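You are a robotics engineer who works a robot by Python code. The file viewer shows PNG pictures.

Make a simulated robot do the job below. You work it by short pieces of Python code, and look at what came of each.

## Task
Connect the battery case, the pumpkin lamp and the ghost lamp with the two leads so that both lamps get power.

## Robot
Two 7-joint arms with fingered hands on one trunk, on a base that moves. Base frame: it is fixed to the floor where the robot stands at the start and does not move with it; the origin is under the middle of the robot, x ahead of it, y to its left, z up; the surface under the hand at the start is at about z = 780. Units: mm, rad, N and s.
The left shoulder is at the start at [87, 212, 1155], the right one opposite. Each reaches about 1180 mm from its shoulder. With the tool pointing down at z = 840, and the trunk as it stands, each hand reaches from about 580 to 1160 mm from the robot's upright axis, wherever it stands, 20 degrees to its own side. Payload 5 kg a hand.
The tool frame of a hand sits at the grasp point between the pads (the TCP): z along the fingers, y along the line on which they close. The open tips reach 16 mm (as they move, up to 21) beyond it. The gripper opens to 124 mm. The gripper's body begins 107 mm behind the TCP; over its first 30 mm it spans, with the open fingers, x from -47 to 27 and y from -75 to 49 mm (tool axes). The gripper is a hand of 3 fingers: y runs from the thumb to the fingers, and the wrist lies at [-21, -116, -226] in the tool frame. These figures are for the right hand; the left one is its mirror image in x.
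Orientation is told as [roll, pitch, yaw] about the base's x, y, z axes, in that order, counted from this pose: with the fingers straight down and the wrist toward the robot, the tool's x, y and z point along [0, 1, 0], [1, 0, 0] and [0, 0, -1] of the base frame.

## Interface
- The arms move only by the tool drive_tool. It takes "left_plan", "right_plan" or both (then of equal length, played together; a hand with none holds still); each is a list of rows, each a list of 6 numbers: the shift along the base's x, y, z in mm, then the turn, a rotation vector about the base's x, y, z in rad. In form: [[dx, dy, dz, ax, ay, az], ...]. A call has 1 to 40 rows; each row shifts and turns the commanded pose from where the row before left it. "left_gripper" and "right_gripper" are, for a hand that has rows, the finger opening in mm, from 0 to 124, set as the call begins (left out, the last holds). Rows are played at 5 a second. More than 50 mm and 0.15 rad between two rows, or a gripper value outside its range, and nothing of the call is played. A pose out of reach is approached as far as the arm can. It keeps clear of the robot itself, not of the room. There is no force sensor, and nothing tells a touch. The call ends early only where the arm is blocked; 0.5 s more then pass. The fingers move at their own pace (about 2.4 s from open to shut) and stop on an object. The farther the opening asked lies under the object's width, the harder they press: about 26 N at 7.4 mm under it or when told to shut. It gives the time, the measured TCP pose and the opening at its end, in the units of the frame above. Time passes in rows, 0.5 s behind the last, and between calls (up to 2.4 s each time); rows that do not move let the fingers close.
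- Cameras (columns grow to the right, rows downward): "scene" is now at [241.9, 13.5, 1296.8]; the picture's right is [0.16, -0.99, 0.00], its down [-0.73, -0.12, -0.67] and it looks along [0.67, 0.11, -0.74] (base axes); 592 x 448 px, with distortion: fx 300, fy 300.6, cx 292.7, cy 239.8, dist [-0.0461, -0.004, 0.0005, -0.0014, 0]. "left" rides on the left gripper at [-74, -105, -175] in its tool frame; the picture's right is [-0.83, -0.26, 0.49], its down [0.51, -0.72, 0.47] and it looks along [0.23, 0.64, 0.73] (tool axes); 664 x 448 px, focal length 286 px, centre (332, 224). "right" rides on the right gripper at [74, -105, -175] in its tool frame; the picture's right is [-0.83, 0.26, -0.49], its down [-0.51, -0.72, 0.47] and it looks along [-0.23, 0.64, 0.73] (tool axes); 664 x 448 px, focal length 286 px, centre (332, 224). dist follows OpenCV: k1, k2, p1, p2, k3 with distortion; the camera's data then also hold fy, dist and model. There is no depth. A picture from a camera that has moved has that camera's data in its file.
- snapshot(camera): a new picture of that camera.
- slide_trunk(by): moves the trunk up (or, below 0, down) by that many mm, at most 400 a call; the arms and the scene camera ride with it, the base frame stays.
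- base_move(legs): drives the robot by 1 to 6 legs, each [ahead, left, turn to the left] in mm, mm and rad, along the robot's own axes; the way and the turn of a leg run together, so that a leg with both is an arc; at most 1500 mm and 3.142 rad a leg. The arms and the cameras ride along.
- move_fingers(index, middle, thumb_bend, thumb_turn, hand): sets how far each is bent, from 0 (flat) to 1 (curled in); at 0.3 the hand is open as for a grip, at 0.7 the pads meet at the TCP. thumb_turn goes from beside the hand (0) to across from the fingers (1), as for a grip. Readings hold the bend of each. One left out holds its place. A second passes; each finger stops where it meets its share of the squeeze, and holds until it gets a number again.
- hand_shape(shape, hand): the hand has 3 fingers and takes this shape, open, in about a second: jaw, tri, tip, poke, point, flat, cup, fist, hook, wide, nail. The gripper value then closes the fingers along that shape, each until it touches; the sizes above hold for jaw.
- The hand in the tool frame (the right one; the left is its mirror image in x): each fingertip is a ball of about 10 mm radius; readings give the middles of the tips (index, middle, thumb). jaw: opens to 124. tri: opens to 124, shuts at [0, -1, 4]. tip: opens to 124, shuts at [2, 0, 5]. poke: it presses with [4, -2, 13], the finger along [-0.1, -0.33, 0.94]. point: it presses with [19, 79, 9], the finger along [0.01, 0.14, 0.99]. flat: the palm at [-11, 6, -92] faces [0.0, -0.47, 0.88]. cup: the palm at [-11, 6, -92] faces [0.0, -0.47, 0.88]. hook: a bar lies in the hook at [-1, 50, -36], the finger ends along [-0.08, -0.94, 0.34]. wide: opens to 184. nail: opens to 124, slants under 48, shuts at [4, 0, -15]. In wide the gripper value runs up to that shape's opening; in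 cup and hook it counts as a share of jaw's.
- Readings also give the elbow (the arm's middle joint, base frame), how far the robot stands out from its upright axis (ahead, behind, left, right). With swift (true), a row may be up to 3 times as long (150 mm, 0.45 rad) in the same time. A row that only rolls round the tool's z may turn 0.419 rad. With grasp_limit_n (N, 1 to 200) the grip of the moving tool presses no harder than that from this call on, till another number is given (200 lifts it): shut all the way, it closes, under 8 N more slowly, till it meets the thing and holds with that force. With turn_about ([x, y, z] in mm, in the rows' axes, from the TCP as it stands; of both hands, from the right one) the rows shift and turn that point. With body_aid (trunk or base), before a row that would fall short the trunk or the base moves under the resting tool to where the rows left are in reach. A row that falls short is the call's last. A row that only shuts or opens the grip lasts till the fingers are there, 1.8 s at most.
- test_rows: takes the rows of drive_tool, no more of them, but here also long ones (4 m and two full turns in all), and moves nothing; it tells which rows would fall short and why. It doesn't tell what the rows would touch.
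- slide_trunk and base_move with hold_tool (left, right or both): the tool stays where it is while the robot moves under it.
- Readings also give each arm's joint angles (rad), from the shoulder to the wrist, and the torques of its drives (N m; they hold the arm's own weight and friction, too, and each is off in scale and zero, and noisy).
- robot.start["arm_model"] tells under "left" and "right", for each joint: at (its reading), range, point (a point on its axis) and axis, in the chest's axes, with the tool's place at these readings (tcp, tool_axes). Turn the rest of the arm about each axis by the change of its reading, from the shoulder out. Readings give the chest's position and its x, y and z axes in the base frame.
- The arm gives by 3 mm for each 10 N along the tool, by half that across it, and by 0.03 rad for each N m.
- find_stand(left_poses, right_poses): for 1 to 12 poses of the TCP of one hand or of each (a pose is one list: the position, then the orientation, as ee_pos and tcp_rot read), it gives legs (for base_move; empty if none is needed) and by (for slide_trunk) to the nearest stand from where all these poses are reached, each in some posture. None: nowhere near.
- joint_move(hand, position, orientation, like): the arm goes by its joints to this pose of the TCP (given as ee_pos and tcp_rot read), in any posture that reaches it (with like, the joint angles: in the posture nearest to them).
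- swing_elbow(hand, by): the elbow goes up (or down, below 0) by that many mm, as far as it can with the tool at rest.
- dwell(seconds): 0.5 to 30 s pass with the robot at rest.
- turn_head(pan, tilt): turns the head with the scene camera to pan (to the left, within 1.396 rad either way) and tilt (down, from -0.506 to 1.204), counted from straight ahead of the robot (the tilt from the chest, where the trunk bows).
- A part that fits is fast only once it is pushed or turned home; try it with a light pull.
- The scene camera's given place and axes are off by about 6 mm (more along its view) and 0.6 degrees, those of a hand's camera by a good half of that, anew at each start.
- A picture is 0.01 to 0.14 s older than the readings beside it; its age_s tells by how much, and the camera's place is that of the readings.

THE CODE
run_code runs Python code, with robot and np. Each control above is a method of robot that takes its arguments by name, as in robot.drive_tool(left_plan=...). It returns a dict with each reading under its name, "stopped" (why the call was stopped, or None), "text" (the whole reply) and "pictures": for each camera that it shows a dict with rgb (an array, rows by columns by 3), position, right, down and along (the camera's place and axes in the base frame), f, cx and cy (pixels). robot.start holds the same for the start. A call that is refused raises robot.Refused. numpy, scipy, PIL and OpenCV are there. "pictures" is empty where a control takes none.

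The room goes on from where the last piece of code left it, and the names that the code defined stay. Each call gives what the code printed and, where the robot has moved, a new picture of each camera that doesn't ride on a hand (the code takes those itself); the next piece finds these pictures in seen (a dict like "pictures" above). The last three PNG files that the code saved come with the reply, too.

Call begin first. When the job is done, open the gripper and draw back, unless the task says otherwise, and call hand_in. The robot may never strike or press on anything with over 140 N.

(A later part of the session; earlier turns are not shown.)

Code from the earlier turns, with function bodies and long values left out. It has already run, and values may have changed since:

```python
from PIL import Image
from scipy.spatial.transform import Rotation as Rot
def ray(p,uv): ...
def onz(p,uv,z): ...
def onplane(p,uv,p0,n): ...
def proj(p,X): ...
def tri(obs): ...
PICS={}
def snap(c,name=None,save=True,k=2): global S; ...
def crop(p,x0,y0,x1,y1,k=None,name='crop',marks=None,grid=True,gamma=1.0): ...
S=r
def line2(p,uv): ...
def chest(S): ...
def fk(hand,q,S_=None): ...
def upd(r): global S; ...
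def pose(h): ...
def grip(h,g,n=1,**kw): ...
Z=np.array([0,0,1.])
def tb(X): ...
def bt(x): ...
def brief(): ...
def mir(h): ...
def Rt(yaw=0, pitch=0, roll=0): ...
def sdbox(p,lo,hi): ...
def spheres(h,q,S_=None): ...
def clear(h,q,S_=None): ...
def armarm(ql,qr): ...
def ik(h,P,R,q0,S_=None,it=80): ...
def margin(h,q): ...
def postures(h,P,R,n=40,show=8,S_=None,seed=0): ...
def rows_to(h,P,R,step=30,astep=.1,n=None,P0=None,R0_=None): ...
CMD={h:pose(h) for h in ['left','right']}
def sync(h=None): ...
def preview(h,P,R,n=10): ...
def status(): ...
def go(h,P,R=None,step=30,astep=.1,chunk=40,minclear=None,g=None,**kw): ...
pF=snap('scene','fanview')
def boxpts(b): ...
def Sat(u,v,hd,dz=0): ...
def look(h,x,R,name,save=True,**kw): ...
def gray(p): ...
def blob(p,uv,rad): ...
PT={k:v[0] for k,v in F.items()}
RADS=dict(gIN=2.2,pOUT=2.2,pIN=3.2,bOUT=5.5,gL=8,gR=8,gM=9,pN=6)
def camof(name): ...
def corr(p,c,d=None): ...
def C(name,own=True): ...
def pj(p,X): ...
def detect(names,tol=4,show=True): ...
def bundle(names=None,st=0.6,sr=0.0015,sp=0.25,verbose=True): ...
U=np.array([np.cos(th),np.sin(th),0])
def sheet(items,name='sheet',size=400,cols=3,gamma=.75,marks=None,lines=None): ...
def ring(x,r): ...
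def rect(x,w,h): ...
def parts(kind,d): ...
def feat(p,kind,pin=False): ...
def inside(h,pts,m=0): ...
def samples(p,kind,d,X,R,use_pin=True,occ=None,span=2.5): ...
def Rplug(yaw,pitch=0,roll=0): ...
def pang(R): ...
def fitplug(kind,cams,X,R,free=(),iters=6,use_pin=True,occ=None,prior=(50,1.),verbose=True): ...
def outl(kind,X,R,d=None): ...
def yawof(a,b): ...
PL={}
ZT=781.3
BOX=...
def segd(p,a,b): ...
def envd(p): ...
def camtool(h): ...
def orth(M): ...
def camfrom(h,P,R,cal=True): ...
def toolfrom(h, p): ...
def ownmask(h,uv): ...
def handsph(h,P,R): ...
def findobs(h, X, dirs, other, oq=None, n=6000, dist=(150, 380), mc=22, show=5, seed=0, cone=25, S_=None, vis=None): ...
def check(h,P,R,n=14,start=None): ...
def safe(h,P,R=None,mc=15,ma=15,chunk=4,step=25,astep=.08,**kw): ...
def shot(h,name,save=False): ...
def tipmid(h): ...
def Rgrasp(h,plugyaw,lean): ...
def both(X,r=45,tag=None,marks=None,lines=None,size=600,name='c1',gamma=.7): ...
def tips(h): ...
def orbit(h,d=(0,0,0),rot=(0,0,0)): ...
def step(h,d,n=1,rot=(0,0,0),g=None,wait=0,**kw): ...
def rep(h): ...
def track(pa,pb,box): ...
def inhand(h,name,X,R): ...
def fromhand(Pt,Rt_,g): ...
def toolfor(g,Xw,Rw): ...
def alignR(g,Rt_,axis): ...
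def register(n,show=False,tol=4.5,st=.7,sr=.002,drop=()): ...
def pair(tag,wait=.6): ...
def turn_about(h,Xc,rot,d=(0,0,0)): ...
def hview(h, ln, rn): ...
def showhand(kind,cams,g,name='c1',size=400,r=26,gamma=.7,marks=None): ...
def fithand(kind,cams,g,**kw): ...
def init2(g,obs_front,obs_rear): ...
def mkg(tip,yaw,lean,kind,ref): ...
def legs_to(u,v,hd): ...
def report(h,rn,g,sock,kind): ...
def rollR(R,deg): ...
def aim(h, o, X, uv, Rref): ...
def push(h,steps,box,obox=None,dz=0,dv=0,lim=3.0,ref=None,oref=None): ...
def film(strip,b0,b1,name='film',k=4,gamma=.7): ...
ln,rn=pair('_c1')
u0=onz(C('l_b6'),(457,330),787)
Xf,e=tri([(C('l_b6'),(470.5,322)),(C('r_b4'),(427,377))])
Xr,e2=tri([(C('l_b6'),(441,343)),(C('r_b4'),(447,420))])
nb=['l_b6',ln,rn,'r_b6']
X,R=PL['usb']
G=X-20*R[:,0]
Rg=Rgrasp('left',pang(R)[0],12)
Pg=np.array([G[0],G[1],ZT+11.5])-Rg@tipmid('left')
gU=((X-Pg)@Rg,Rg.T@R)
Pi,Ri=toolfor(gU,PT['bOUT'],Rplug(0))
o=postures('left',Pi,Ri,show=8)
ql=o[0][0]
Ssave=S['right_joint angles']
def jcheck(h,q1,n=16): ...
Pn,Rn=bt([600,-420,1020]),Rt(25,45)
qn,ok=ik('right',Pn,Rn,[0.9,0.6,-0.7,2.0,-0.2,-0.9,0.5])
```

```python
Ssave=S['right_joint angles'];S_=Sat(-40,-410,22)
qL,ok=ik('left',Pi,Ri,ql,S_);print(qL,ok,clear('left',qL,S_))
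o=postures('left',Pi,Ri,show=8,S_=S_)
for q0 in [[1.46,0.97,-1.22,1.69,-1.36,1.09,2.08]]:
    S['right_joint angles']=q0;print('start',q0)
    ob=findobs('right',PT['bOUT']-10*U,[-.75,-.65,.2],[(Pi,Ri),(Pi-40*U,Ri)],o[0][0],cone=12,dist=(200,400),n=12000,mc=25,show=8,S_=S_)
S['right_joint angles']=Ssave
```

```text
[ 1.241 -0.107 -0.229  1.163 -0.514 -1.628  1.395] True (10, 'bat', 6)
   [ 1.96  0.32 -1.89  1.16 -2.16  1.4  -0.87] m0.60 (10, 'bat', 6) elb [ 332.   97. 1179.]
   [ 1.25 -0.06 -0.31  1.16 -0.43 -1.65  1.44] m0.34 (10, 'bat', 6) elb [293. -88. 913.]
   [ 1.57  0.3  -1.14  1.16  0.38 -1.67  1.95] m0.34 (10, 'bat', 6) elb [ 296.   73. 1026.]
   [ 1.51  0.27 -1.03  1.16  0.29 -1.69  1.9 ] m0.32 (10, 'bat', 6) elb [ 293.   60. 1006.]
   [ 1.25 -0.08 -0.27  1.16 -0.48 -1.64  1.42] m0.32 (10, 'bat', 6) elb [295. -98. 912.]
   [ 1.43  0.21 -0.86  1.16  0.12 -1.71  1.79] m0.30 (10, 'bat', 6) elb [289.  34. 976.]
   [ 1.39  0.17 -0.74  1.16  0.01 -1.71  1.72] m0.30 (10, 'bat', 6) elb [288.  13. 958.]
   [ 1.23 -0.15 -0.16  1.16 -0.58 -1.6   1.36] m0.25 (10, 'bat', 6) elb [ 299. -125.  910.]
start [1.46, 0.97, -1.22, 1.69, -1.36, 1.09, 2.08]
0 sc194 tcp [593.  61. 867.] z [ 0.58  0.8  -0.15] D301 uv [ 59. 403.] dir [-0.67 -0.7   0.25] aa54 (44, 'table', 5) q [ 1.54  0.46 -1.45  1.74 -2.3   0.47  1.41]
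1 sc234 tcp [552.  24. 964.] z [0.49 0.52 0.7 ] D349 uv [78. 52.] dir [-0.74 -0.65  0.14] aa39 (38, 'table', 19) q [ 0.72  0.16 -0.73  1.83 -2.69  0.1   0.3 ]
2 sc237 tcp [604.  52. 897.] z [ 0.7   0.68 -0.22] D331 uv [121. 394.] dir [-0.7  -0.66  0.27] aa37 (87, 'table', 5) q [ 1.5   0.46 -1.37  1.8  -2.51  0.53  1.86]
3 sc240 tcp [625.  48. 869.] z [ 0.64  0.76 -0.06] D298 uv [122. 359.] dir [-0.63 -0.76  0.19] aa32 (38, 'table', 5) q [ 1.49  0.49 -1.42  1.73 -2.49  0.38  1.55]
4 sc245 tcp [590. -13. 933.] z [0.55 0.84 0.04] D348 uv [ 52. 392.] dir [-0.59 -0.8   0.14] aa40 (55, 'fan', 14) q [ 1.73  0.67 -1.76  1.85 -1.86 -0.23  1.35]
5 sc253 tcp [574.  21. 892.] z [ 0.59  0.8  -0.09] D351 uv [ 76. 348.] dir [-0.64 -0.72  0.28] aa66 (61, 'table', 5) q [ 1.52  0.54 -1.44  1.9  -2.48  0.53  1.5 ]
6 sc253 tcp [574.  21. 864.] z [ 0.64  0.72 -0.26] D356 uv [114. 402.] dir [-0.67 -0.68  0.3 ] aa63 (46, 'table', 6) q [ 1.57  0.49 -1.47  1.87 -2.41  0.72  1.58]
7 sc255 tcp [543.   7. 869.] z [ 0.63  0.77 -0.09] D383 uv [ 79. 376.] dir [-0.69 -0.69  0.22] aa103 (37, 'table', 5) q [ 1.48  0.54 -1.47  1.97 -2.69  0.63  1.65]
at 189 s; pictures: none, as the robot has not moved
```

```python
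L=legs_to(-40,-410,22);print(L)
r=upd(robot.base_move(legs=[list(map(float,L[0]))],hold_tool='both'));sync();status()
safe('right',bt([600,-380,930]),Rt(-90,5))
safe('right',bt([590,-380,900]),Rt(-150,0))
safe('right',bt([590,-360,900]),Rt(-210,0))
safe('right',bt([600,-300,900]),Rt(-270,0));status()
```

```text
([np.float64(-51.66884232953015), np.float64(-49.11975093151926), 0], [0, 0, np.float64(-0.00015689036416344226)])
left [531.4 -60.  869.4] gap 27.1 elb [-66. 149. 892.] q [ 0.72  0.77 -0.59  2.26  0.17 -0.88  0.66] m0.25 (87, 'table', 8)
right [ 564.1 -379.3 1019.5] gap 26.6 elb [ 536. -691. 1433.] q [ 2.62  0.64 -2.2   2.36 -1.8   1.76 -0.32] m0.15 (201, 'fan', 14)
aa 222 t 191.2
right ok [ 599.5 -379.3  930.3] (147, 'fan', 14) aa 184 m0.27 elb [ 565. -658. 1354.]
right ok [ 590.  -380.6  901.6] (91, 'fan', 14) aa 234 m0.42 elb [ 568. -693. 1309.]
right ok [ 589.9 -359.1  901.4] (60, 'fan', 15) aa 215 m0.41 elb [ 544. -775. 1299.]
right ok [ 598.9 -299.4  901.9] (93, 'fan', 15) aa 153 m0.19 elb [ 524. -789. 1342.]
left [530.9 -60.5 870.3] gap 27.2 elb [-66. 152. 892.] q [ 0.72  0.77 -0.59  2.26  0.17 -0.88  0.66] m0.25 (88, 'table', 8)
right [ 598.9 -299.4  901.9] gap 26.6 elb [ 524. -789. 1342.] q [ 2.48  0.88 -2.36  2.03 -1.28  0.42  2.81] m0.19 (93, 'fan', 15)
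aa 153 t 208.5
at 209 s; pictures: scene
```

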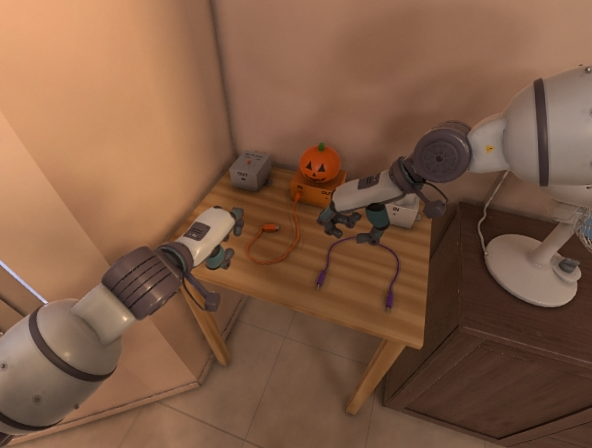

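```python
safe('right',bt([600,-340,890]),Rt(-270,0))
safe('left',Pg+[0,0,70],Rg,chunk=3)
safe('left',Pg+[0,0,20],Rg,mc=10)
ln,rn=pair('_d1');rep('left')
X,R,_=fitplug('usb',[ln,rn,'l_c1','r_c1'],*PL['usb'])
sheet([(ln,G,45),(rn,G,60)],'c1',size=600,lines=outl('usb',*PL['usb']),marks=tips('left'))
Image.fromarray(PICS[rn]['rgb']).resize((1328,896)).save('full.png')
```

```text
right ok [ 598.4 -338.8  892. ] (57, 'fan', 16) aa 189 m0.24 elb [ 506. -838. 1308.]
left ok [672.5 -75.3 847.7] (82, 'lwall', 17) aa 100 m0.57 elb [156.  72. 884.]
left ok [673.8 -74.  798. ] (38, 'table', 8) aa 93 m0.66 elb [136.  63. 868.]
l_d1 {'pOUT': 0.03, 'pN': 0.02} [0.4 0.5 0.1] [-1.   0.7  0.7]
r_d1 no marks
cmd [672.6 -75.  796.6] err [1.2 1.1 1.4] [ 2. -0. -1.] gap 27.2 [ -4.1  23.5 -13.5  -3.3 -24.1 -17.3] tq [41.7  3.2 12.3 18.2 -0.3  1.4  0.6]
usb front [680.27 -94.71 788.34] ang [-68.34   3.62  -0.86] {} [(126, 0.22), (0, None), (71, 0.34), (148, 0.25)]
at 215 s; pictures: scene, c1.png, full.png
```

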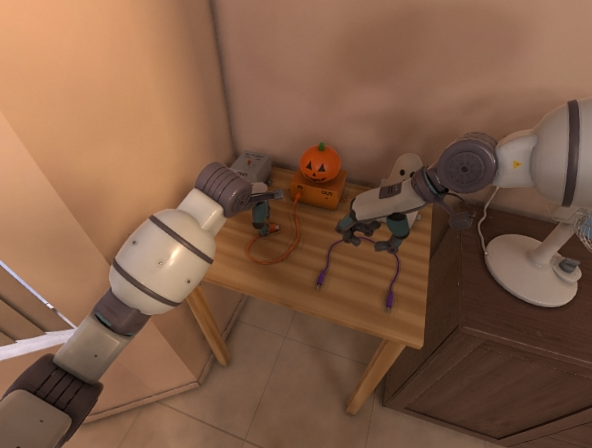

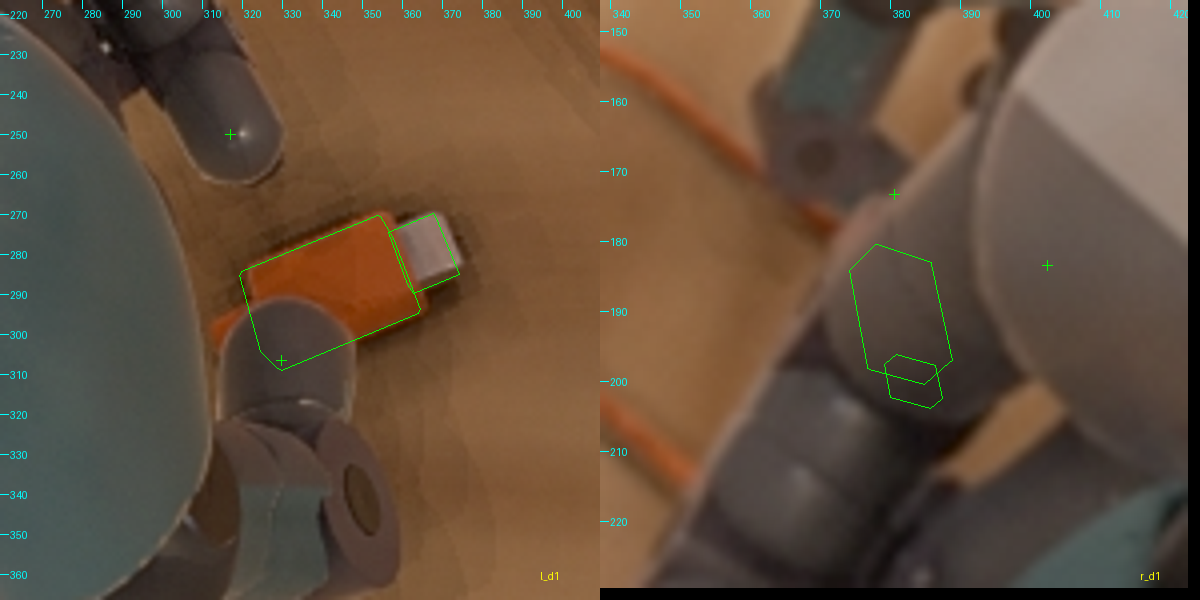

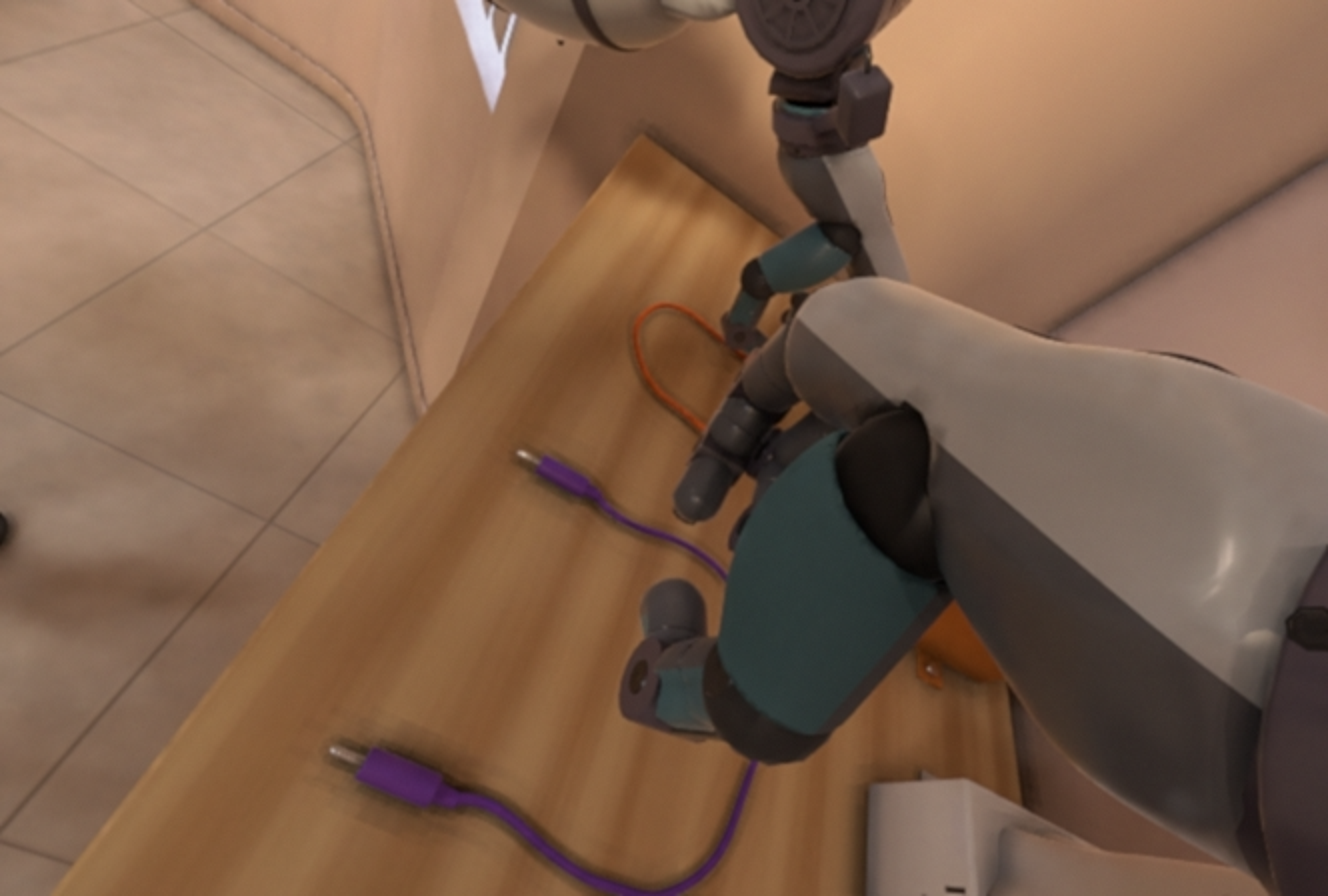

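```python
step('left',(-0.4,-2.2,-17),3,wait=2);rep('left')
for i in range(3): step('left',(0,0,-1.6),1,wait=2);rep('left')
shot('left','l_d2');register('l_d2')
sheet([('l_d2',G,40)],'c1',size=600,lines=outl('usb',*PL['usb']),marks=tips('left'))
```

```text
cmd [672.2 -77.2 779.6] err [0.6 0.6 0.8] [ 4.  0. -1.] gap 27.2 [ -4.1  23.5 -13.5  -3.3 -24.1 -17.3] tq [40.1  3.  10.9 18.4 -0.4  1.6  0.5]
cmd [672.2 -77.2 778. ] err [-0.3 -0.6  1.4] [ 4.  0. -1.] gap 27.2 [ -4.1  23.5 -13.5  -3.3 -24.1 -17.3] tq [40.   2.6 12.  18.8 -0.4  1.4  0.5]
cmd [672.2 -77.2 776.4] err [0.7 0.4 2. ] [ 2. -0. -1.] gap 27.2 [ -4.1  23.5 -13.5  -3.3 -24.1 -17.3] tq [39.3  2.3 11.  18.4 -0.6  1.5  0.7]
cmd [672.2 -77.2 774.8] err [ 0.4  0.5 -0.1] [ 2. -0. -1.] gap 27.2 [ -4.1  23.5 -13.5  -3.3 -24.1 -17.3] tq [40.2  2.4 11.6 17.8 -0.3  1.5  0.8]
l_d2 {'pOUT': 0.02} [ 0.4  0.  -0.2] [0.1 0.9 0.4]
at 218 s; pictures: scene, c1.png
```

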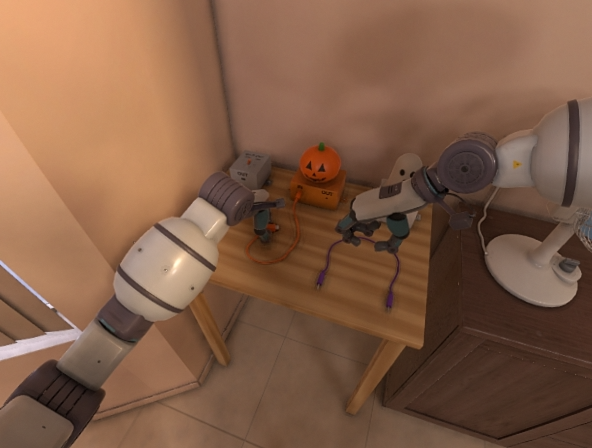

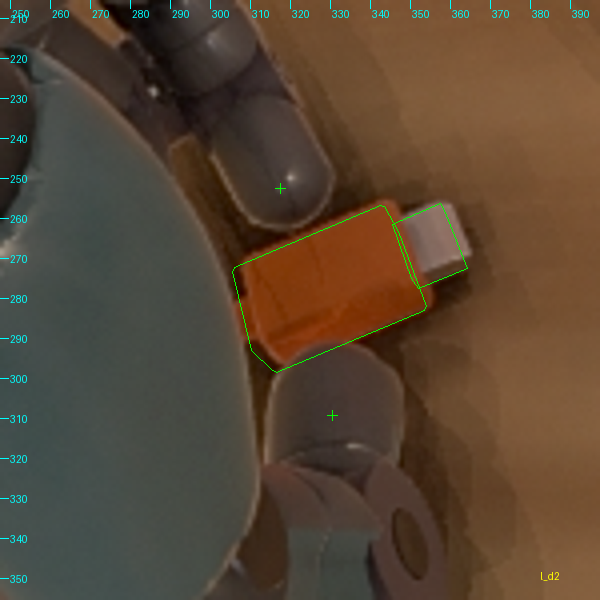

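```python
prev=PICS['l_d2']
for i in range(3):
    step('left',(0,0,-1.0),1,wait=2);rep('left');p=snap('left',None,False);t=track(prev,p,(335,252,368,285));print(t,track(prev,p,(305,235,332,265)));prev=p
    if abs(t[1])<.3: break
```

```text
cmd [672.2 -77.2 773.8] err [0.1 0.  0.1] [ 4. -2. -1.] gap 27.2 [ -4.1  23.5 -13.5  -3.3 -24.1 -17.3] tq [39.1  2.2 12.1 17.2 -0.4  1.6  0.5]
[-0.38 -0.45  0.99] [-0.07 -0.14  0.98]
cmd [672.2 -77.2 772.8] err [-0.2 -0.   2. ] [ 2. -2. -1.] gap 27.6 [ -4.1  24.  -14.8  -3.3 -24.1 -17.3] tq [39.7  2.8 11.2 16.7 -0.2  1.   0.5]
[ 0.56 -0.74  0.99] [-0.09 -0.14  0.98]
cmd [672.2 -77.2 771.8] err [-0.3  0.   3. ] [ 2. -0. -1.] gap 27.9 [ -4.1  24.  -14.8  -3.3 -24.1 -17.3] tq [36.2  3.5  9.8 16.4 -0.3  1.   0.6]
[-0.02 -0.04  1.  ] [0.01 0.03 1.  ]
at 220 s; pictures: scene
```

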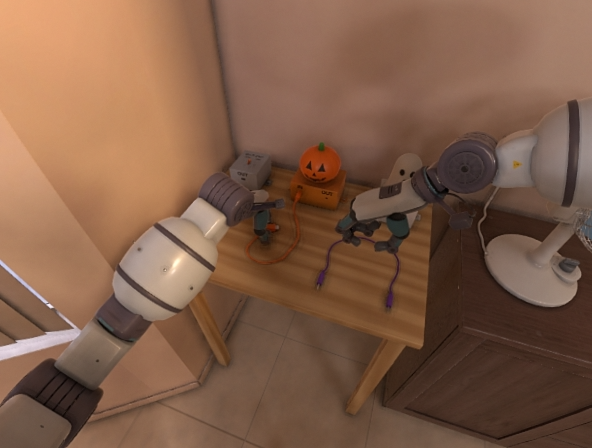

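```python
step('left',(0,0,2.0),1,wait=1);rep('left')
step('left',(0,0,0),1,g=0,wait=8,grasp_limit_n=5);rep('left');shot('left','l_d3')
step('left',(0,0,16),2,wait=2);rep('left');shot('left','l_d4')
step('left',(0,0,0),1,g=0,wait=4,grasp_limit_n=14);rep('left');shot('left','l_d5')
step('left',(0,0,0),1,g=0,wait=4,grasp_limit_n=24);rep('left');shot('left','l_d6')
M=Image.new('RGB',(1200,900))
for i,n in enumerate(['l_d3','l_d4','l_d5','l_d6']): M.paste(crop(PICS[n],280,235,400,325,k=5,name=None,gamma=.7),(600*(i%2),450*(i//2)))
M.save('c1.png')
```

```text
cmd [672.2 -77.2 773.8] err [-0.1  0.2  1.3] [ 4.  0. -1.] gap 28.3 [ -4.1  24.  -14.8  -2.9 -24.1 -16. ] tq [38.   2.3 10.5 17.4 -0.4  1.3  0.7]
cmd [672.2 -77.2 773.8] err [-0.3  0.   1.5] [ 2. -0. -1.] gap 12.2 [ -5.9  13.8 -14.1  -3.2 -19.8 -16.7] tq [39.1  3.6 11.7 17.5 -0.2  1.5  0.6]
cmd [672.2 -77.2 789.8] err [-0.8 -0.2  1.1] [ 2. -0. -1.] gap 12.1 [ -5.9  13.8 -14.1  -3.3 -19.9 -16.3] tq [40.6  3.8 11.7 16.9 -0.3  1.5  0.8]
cmd [672.2 -77.2 789.8] err [-0.7 -0.3  1.2] [ 2. -0. -1.] gap 10.8 [ -5.9  13.8 -14.1  -3.5 -18.8 -16.9] tq [39.   2.1 11.3 17.6 -0.4  1.5  0.7]
cmd [672.2 -77.2 789.8] err [-0.7 -0.3  1.2] [ 2. -0. -1.] gap 8.8 [ -8.9  14.3 -13.3  -2.9 -17.1 -16.5] tq [41.2  3.8 11.2 18.2 -0.4  1.6  0.5]
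at 226 s; pictures: scene, c1.png
```

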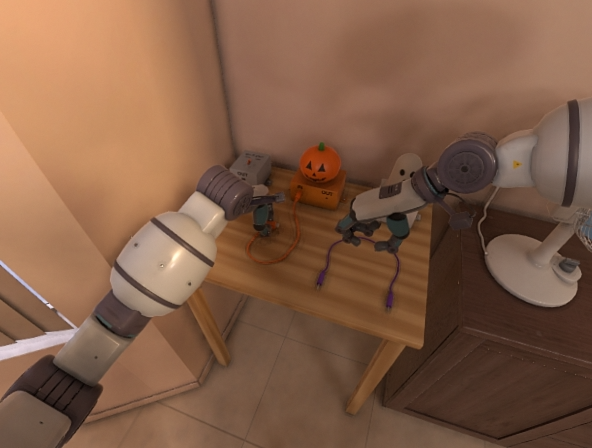

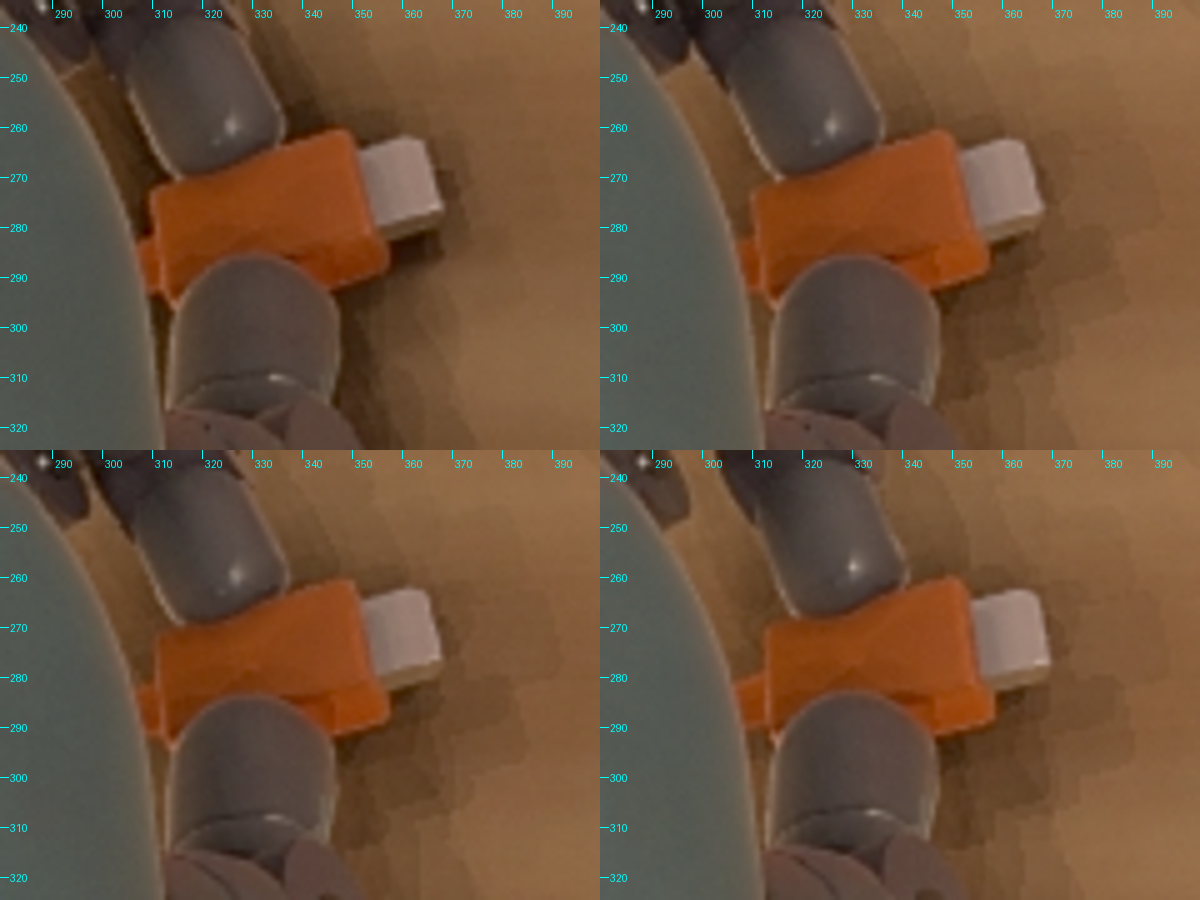

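```python
from PIL import ImageDraw
def drawsph(p,c,r,name=None):
    c=bt(np.array(c,float));d=c-p['position'];D=np.linalg.norm(d);d/=D;a=np.cross(d,Z);a/=np.linalg.norm(a);b=np.cross(d,a)
    rr=r*np.sqrt(1-r*r/D/D);cc=c-d*r*r/D
    uv=proj(p,[cc+rr*(np.cos(t)*a+np.sin(t)*b) for t in np.linspace(0,6.29,60)])
    im=Image.fromarray(p['rgb']).copy();ImageDraw.Draw(im).line([tuple(x) for x in uv],fill=(0,255,0));return im
M=Image.new('RGB',(1328,896))
for i,p in enumerate([pF,C('r6'),C('r_b4'),C('r3')]): M.paste(drawsph(p,(762,-835,1050),150),(664*(i%2),448*(i//2)))
M.save('c1.png')
```

```text
at 226 s; pictures: c1.png
```

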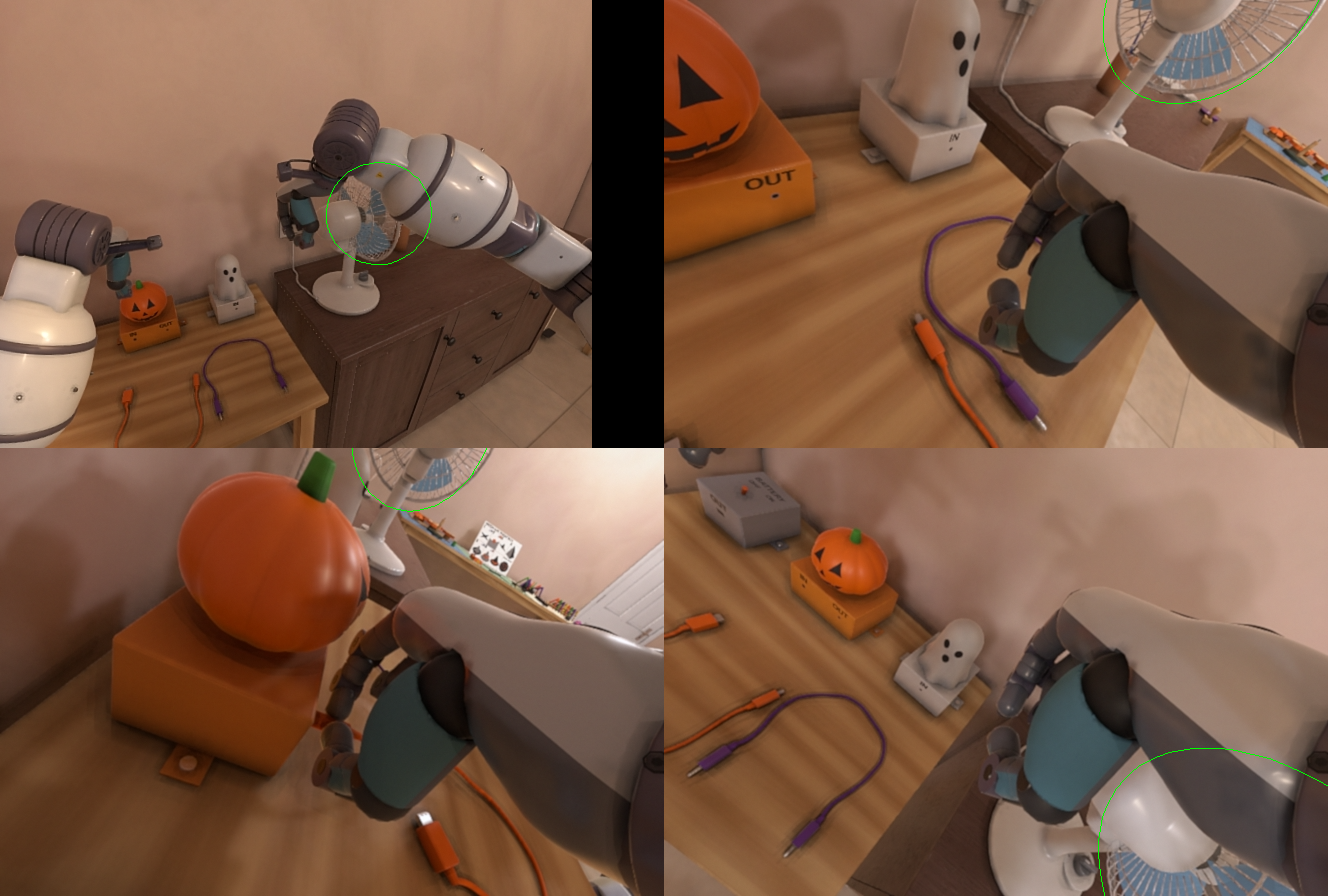

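```python
BOX.pop('fan')
_envd=envd
def envd(p):
    out=_envd(p);out['fan']=np.linalg.norm(np.atleast_2d(p)-np.array([762,-835,1050]),axis=1)-155;return out
Pt,Rt_=toolfrom('left',C('l_d2'));g0=((PL['usb'][0]-Pt)@Rt_,Rt_.T@PL['usb'][1])
own=hview('left','l_d6','l_d6')
Xf=onplane(own,(356,271),g0[0],[0,0,1.]);print(g0[0],Xf)
gU=fithand('usb',[own],(Xf,Rot.from_euler('z',.15).as_matrix()@g0[1]),prior=(1.5,.08),iters=8)
showhand('usb',[own],gU,size=600)
safe('left',CMD['left'][0]+bt([0,0,65]))
Xc,Rc=fromhand(*CMD['left'],gU)
ob=findobs('right',Xc,[-.4,-.9,.05],[CMD['left']],S['left_joint angles'],cone=15,dist=(150,330),n=9000,mc=25,show=8)
```

```text
[-20.545   1.01   -8.176] [-25.078  -2.761  -8.176]
usb front [-23.66  -3.4   -8.1 ] tip [-32.67  -4.62  -6.03] yaw -172.3 lean 12.8 [131]
left ok [671.4 -76.9 855.7] (85, 'lwall', 17) aa 100 m0.55 elb [157.  71. 888.]
0 sc139 tcp [ 793. -157.  944.] z [ 0.65  0.74 -0.18] D160 uv [ 55. 388.] dir [-0.5  -0.85  0.15] aa97 (31, 'table', 21) q [ 1.74  0.71 -1.93  1.65 -1.16 -1.22  2.7 ]
1 sc149 tcp [ 774. -153.  957.] z [ 0.63  0.75 -0.21] D179 uv [ 82. 334.] dir [-0.45 -0.88  0.12] aa85 (33, 'fan', 14) q [ 1.75  0.77 -1.89  1.69 -1.33 -1.05  2.57]
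2 sc152 tcp [ 746. -121.  971.] z [ 0.61  0.78 -0.14] D173 uv [127. 292.] dir [-0.38 -0.93  0.01] aa37 (35, 'fan', 14) q [ 1.64  0.78 -1.7   1.66 -1.73 -0.84  2.46]
3 sc153 tcp [ 745. -120.  979.] z [ 0.65  0.75 -0.14] D166 uv [113. 353.] dir [-0.53 -0.84  0.1 ] aa34 (50, 'dresser', 17) q [ 1.12  0.67 -0.98  1.71 -1.97 -0.49  2.5 ]
4 sc164 tcp [ 783. -148.  915.] z [ 0.57  0.76 -0.31] D172 uv [127. 314.] dir [-0.5  -0.86  0.1 ] aa88 (33, 'table', 21) q [ 1.77  0.72 -1.98  1.66 -1.16 -1.08  2.72]
5 sc175 tcp [ 735.  -96. 1002.] z [ 0.41  0.87 -0.27] D187 uv [ 85. 404.] dir [-0.31 -0.89  0.33] aa34 (32, 'fan', 14) q [ 1.72  0.78 -1.68  1.66 -1.9  -0.64  2.84]
6 sc176 tcp [ 766. -107.  932.] z [ 0.46  0.82 -0.33] D164 uv [177. 353.] dir [-0.5  -0.84  0.2 ] aa44 (44, 'fan', 14) q [ 1.83  0.69 -2.    1.63 -1.27 -0.96  2.79]
7 sc179 tcp [ 678. -178. 1010.] z [0.41 0.89 0.18] D224 uv [ 62. 388.] dir [-0.28 -0.96 -0.07] aa33 (34, 'fan', 14) q [ 1.68  0.84 -1.8   1.64 -2.13 -1.2   2.63]
at 227 s; pictures: scene, c1.png
```

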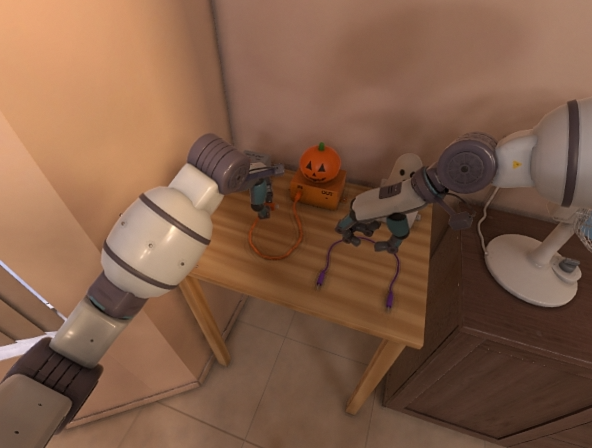

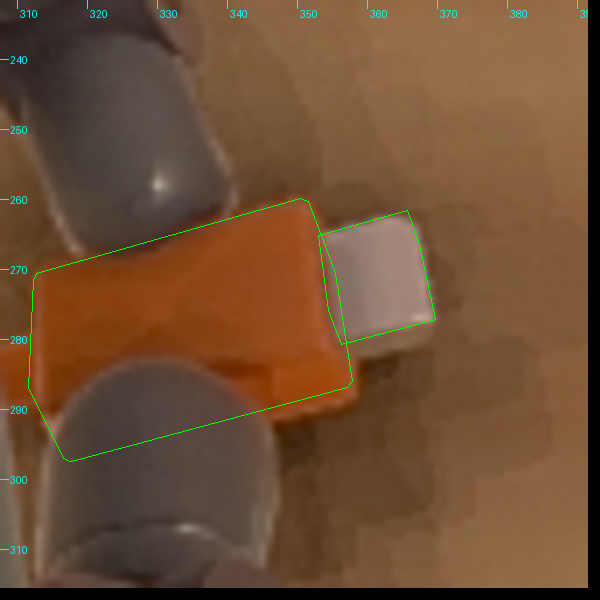

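```python
def selfmotion(h,dz,n=400,show=True):
    q=np.array(S[h+'_joint angles']);P,R,pts,ax=fk(h,q);z0=pts[3][2];last=z0;worst=(999,);prevn=None
    for i in range(n):
        p,r,pts,ax=fk(h,q);J=np.vstack([np.cross(ax,p-pts).T/300,ax.T]);nv=np.linalg.svd(J)[2][-1]
        if prevn is None:
            if (fk(h,q+.01*nv)[2][3][2]-pts[3][2])*dz<0: nv=-nv
        elif nv@prevn<0: nv=-nv
        prevn=nv;q,ok=ik(h,P,R,q+.04*nv);e=fk(h,q)[2][3];c=clear(h,q);worst=min(worst,c)
        if abs(e[2]-last)>60:
            last=e[2]
            if show: print('  ',tb(e).round(),q.round(2),c)
        if abs(e[2]-z0)>=abs(dz) or margin(h,q)<.03: break
    return worst,q
print(selfmotion('right',-420))
```

```text
[ 498. -860. 1244.] [ 2.15  1.09 -1.95  2.05 -1.46  0.67  2.81] (64, 'fanm', 18)
   [ 486. -872. 1182.] [ 1.84  1.12 -1.58  2.05 -1.56  0.82  2.83] (59, 'fan', 17)
   [ 472. -872. 1119.] [ 1.53  1.09 -1.2   2.05 -1.63  0.97  2.82] (55, 'fan', 17)
   [ 455. -861. 1057.] [ 1.28  1.02 -0.89  2.05 -1.71  1.12  2.8 ] (59, 'fan', 17)
   [ 434. -836.  992.] [ 1.09  0.9  -0.62  2.05 -1.79  1.29  2.77] (75, 'fan', 17)
   [ 410. -795.  928.] [ 0.96  0.74 -0.4   2.05 -1.88  1.48  2.72] (94, 'fanm', 18)
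((55, 'fan', 17), array([ 0.907,  0.623, -0.28 ,  2.053, -1.948,  1.606,  2.676]))
at 227 s; pictures: none, as the robot has not moved
```

```python
for i in range(3):
    r=upd(robot.swing_elbow(hand='right',by=-100));q=np.array(S['right_joint angles']);print(tb(S['right_elbow']).round(),q.round(2),clear('right',q),tb(pose('right')[0]-CMD['right'][0]).round(1))
    if clear('right',q)[0]<30: break
Xc2=bt([640,-110,900])
Pl2,Rl2=turn_about('left',Xc,(0,0,0),tb(Xc2-Xc))
ql2,ok=ik('left',Pl2,Rl2,S['left_joint angles']);print(ql2,ok)
ob=findobs('right',Xc2,[-.45,-.88,.1],[(Pl2,Rl2)],ql2,cone=15,dist=(150,300),n=9000,mc=35,show=8)
```

```text
[ 491. -867. 1206.] [ 1.96  1.11 -1.72  2.05 -1.52  0.76  2.82] (61, 'fanm', 18) [-1.6  1.1  1.9]
[ 469. -870. 1106.] [ 1.47  1.08 -1.13  2.05 -1.65  1.    2.82] (54, 'fan', 17) [-1.3  1.3  2. ]
[ 441. -845. 1008.] [ 1.14  0.94 -0.69  2.05 -1.76  1.24  2.78] (69, 'fan', 17) [-1.2  1.1  1.9]
[ 1.108  0.419 -0.616  1.941  0.451 -1.548  0.823] True
0 sc139 tcp [493. -64. 931.] z [0.2  0.92 0.34] D169 uv [ 48. 244.] dir [-0.39 -0.92  0.09] aa39 (43, 'fan', 14) q [ 1.54  0.78 -1.62  2.06 -2.56  0.02  1.04]
1 sc147 tcp [ 716. -165. 1007.] z [ 0.72  0.67 -0.17] D186 uv [ 88. 283.] dir [-0.47 -0.88  0.07] aa45 (43, 'dresser', 17) q [ 0.77  0.49 -0.47  1.91 -2.52 -0.09  2.72]
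2 sc150 tcp [ 713. -129. 1002.] z [ 0.65  0.74 -0.19] D169 uv [127. 292.] dir [-0.43 -0.9   0.06] aa35 (55, 'dresser', 17) q [ 0.99  0.66 -0.77  1.85 -2.16 -0.22  2.5 ]
3 sc156 tcp [489. -81. 901.] z [0.3  0.93 0.21] D202 uv [ 63. 309.] dir [-0.46 -0.89  0.05] aa56 (38, 'table', 5) q [ 1.39  0.8  -1.48  2.13 -2.54  0.27  1.  ]
4 sc160 tcp [ 683. -200. 1033.] z [ 0.76  0.64 -0.06] D222 uv [ 50. 298.] dir [-0.49 -0.87  0.08] aa38 (52, 'dresser', 18) q [ 0.69  0.54 -0.42  2.02 -2.6  -0.16  2.69]
5 sc160 tcp [ 770. -124.  980.] z [ 0.74  0.5  -0.44] D153 uv [100. 162.] dir [-0.28 -0.92  0.28] aa40 (70, 'pumpkin', 8) q [ 0.97  0.49 -0.56  1.85 -2.68  0.35  2.76]
6 sc166 tcp [ 745. -141. 1018.] z [ 0.82  0.57 -0.04] D151 uv [ 94. 128.] dir [-0.22 -0.98 -0.02] aa45 (39, 'dresser', 17) q [ 0.89  0.52 -0.57  1.83 -2.67 -0.13  2.52]
7 sc171 tcp [506. -76. 908.] z [0.46 0.88 0.12] D209 uv [110. 349.] dir [-0.49 -0.87  0.05] aa37 (57, 'table', 5) q [ 1.31  0.77 -1.34  2.14 -2.54  0.38  1.22]
at 232 s; pictures: scene
```

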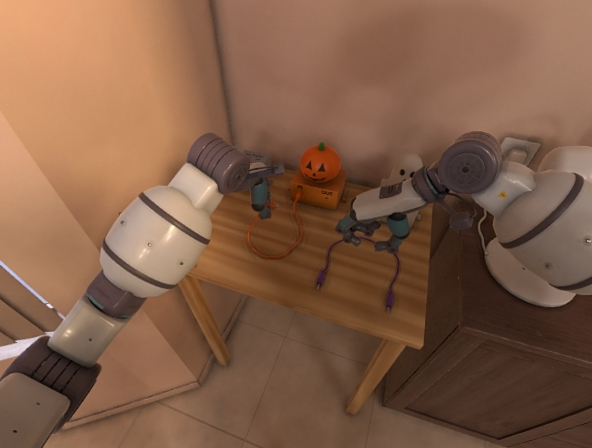

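```python
sync('right')
Po,Ro=ob[7][:2]
Pm=bt([540,-220,915]);Rm=Rot.from_rotvec(Rot.from_matrix(Ro@CMD['right'][1].T).as_rotvec()*.6).as_matrix()@CMD['right'][1]
preview('right',Pm,Rm,5)
print(check('right',Po,Ro,start=(Pm,Rm)))
safe('right',Pm,Rm,chunk=2,mc=25)
safe('right',Po,Ro,chunk=2,mc=25);status()
```

```text
0.2 True [ 1.13  0.93 -0.71  2.15 -1.89  1.18  2.64] m0.36 (91, 'fan', 17) aa 84
 0.4 True [ 1.11  0.92 -0.75  2.23 -2.02  1.11  2.5 ] m0.28 (111, 'fan', 17) aa 84
 0.6 True [ 1.09  0.91 -0.79  2.3  -2.15  1.02  2.33] m0.22 (123, 'fan', 14) aa 95
 0.8 True [ 1.07  0.91 -0.84  2.34 -2.27  0.93  2.15] m0.18 (129, 'fan', 14) aa 106
 1.0 True [ 1.06  0.91 -0.9   2.36 -2.37  0.82  1.94] m0.16 (123, 'table', 6) aa 115
(True, (57, 'table', 5), 72, np.float64(0.16))
right ok [ 539.7 -219.9  915.4] (123, 'table', 6) aa 116 m0.16 elb [ 420. -838.  976.]
right ok [507.4 -77.5 907.5] (56, 'table', 5) aa 74 m0.37 elb [ 473. -760.  980.]
left [671.5 -76.7 855.6] gap 9.5 elb [158.  74. 889.] q [ 1.12  0.39 -0.64  1.81  0.43 -1.45  0.79] m0.55 (83, 'lwall', 17)
right [507.4 -77.5 907.5] gap 26.7 elb [ 473. -760.  980.] q [ 1.26  0.76 -1.3   2.14 -2.49  0.39  1.16] m0.37 (56, 'table', 5)
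aa 74 t 244.7
at 245 s; pictures: scene
```

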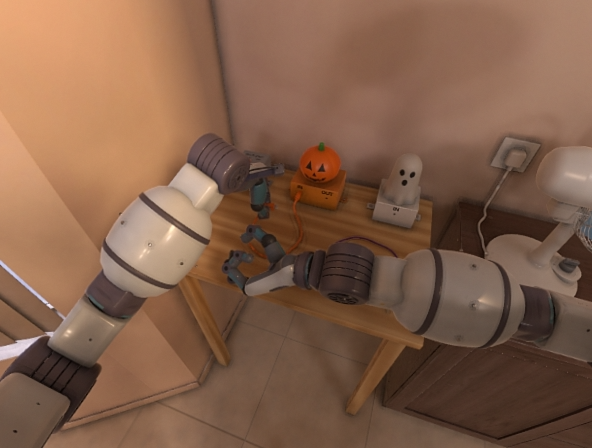

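```python
Pl2,Rl2=turn_about('left',Xc,(0,0,0),tb(bt([655,-110,895])-Xc))
safe('left',Pl2,Rl2,chunk=2);pair('_e1')
Xc1=fromhand(*CMD['left'],gU)[0]
safe('left',*turn_about('left',Xc1,(0,0,0.35),(10,0,5)),chunk=2);pair('_e2')
cs=[hview('left','r_e1','l_e1'),hview('left','l_e1','l_e1'),hview('left','r_e2','l_e2'),hview('left','l_e2','l_e2')]
showhand('usb',cs,gU,size=400)
Image.fromarray(PICS['r_e2']['rgb']).resize((1328,896)).save('full.png')
```

```text
left ok [648.6 -88.7 883.4] (87, 'lwall', 17) aa 59 m0.48 elb [154.  78. 889.]
l_e1 {'pOUT': 0.09, 'pN': 0.12} [0.5 0.5 0.2] [-0.9  0.9  0.3]
r_e1 {'bOUT': 0.03} [ 0.  -0.4  0.2] [1.1 0.5 1. ]
left ok [653.7 -92.4 887.8] (127, 'lwall', 17) aa 62 m0.29 elb [178.  44. 881.]
l_e2 {'pOUT': 0.01, 'bOUT': 0.02, 'pN': 0.05} [-0.3  0.4  0.3] [-0.6 -1.1  0.4]
r_e2 {'bOUT': 0.03} [ 0.1 -0.4  0.2] [1.1 0.6 0.9]
at 250 s; pictures: scene, c1.png, full.png
```

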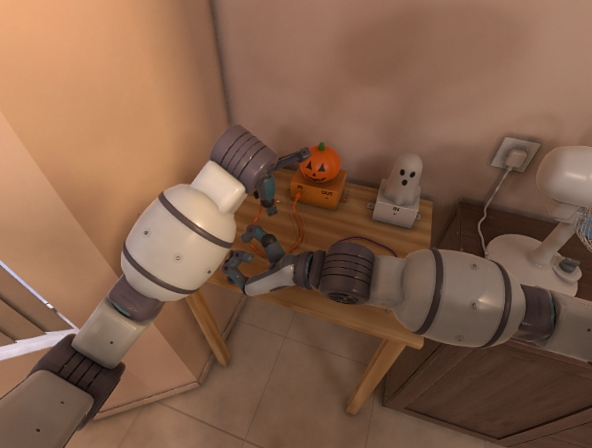

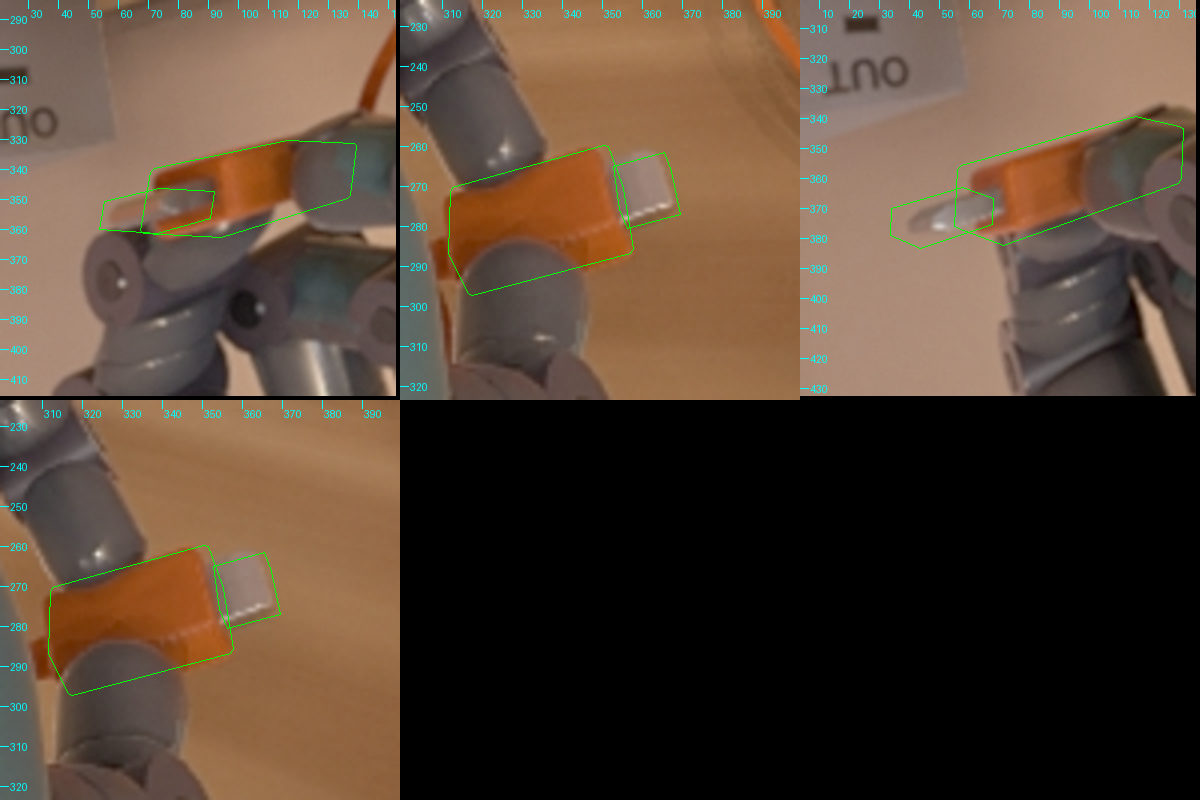

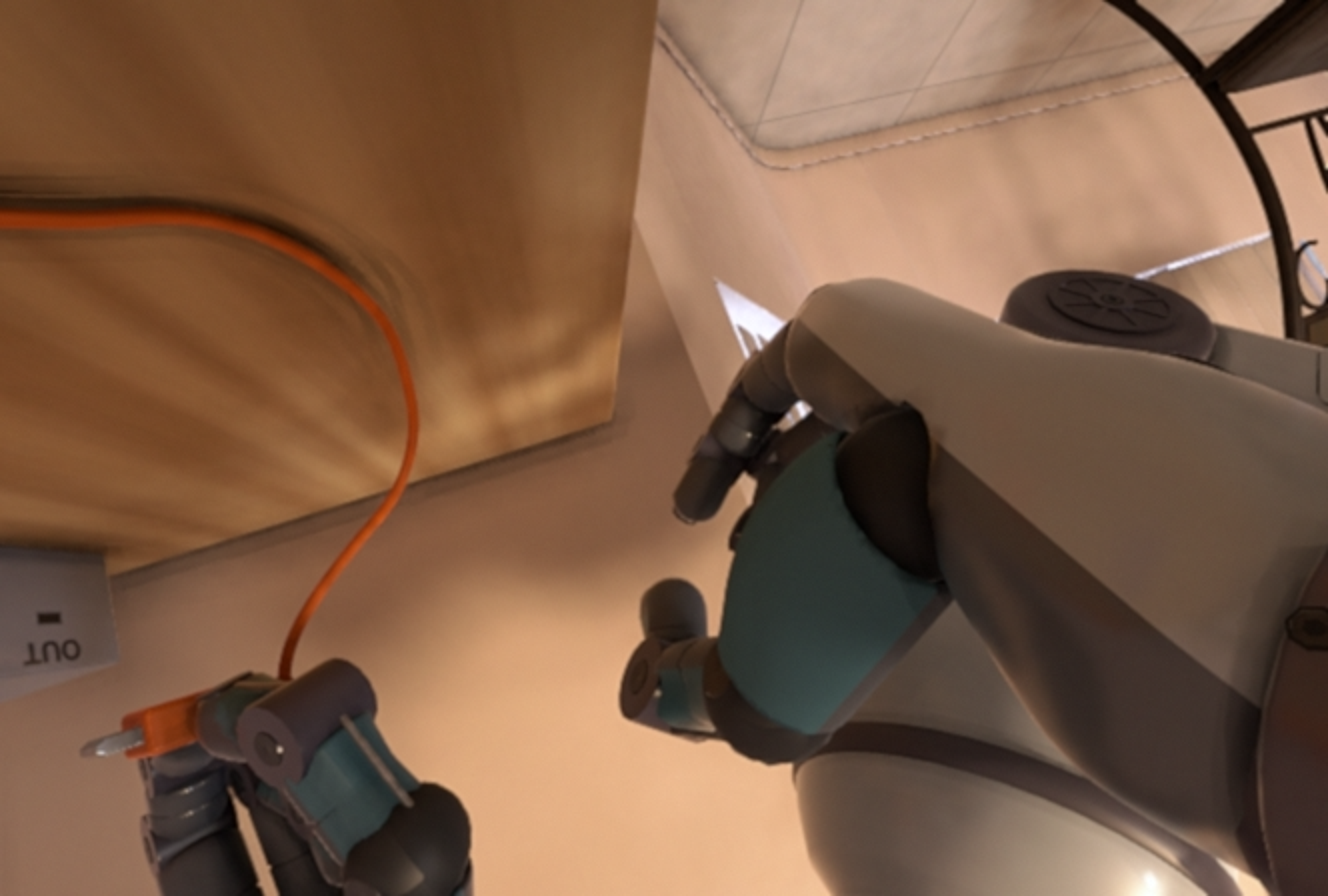

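```python
Xc1=fromhand(*CMD['left'],gU)[0]
Pn,Rn=turn_about('left',Xc1,(0,0,-0.75),(-5,0,0));print(check('left',Pn,Rn))
safe('left',Pn,Rn,chunk=2);pair('_e3')
cs+= [hview('left','r_e3','l_e3'),hview('left','l_e3','l_e3')]
def zoom(cams,X,name,size=600,r=22,gamma=.7,cols=2):
    M=Image.new('RGB',(size*cols,size*((len(cams)+cols-1)//cols)))
    for i,p in enumerate(cams):
        uv=pj(p,X);z=(X-p['position'])@p['along'];rr=int(r*p['f']/z);k=max(1,size//(2*rr));rr=size//(2*k);x,y=np.round(uv).astype(int)
        M.paste(crop(p,x-rr,y-rr,x+rr,y+rr,k=k,name=None,gamma=gamma),(size*(i%cols),size*(i//cols)))
    M.save(name+'.png')
zoom([cs[0],cs[2],cs[4],cs[5]],gU[0]-3*gU[1][:,0],'c1')
```

```text
(True, (50, 'lwall', 17), 61, np.float64(0.32))
left ok [664.  -88.7 889. ] (50, 'lwall', 17) aa 83 m0.61 elb [167. 100. 918.]
l_e3 {'gIN': 0.05, 'pOUT': 0.07, 'pN': 0.05} [0.2 0.2 0.1] [-0.6  0.6 -0.9]
r_e3 {'bOUT': 0.03} [ 0.1 -0.4  0.2] [1.1 0.7 0.9]
at 254 s; pictures: scene, c1.png
```

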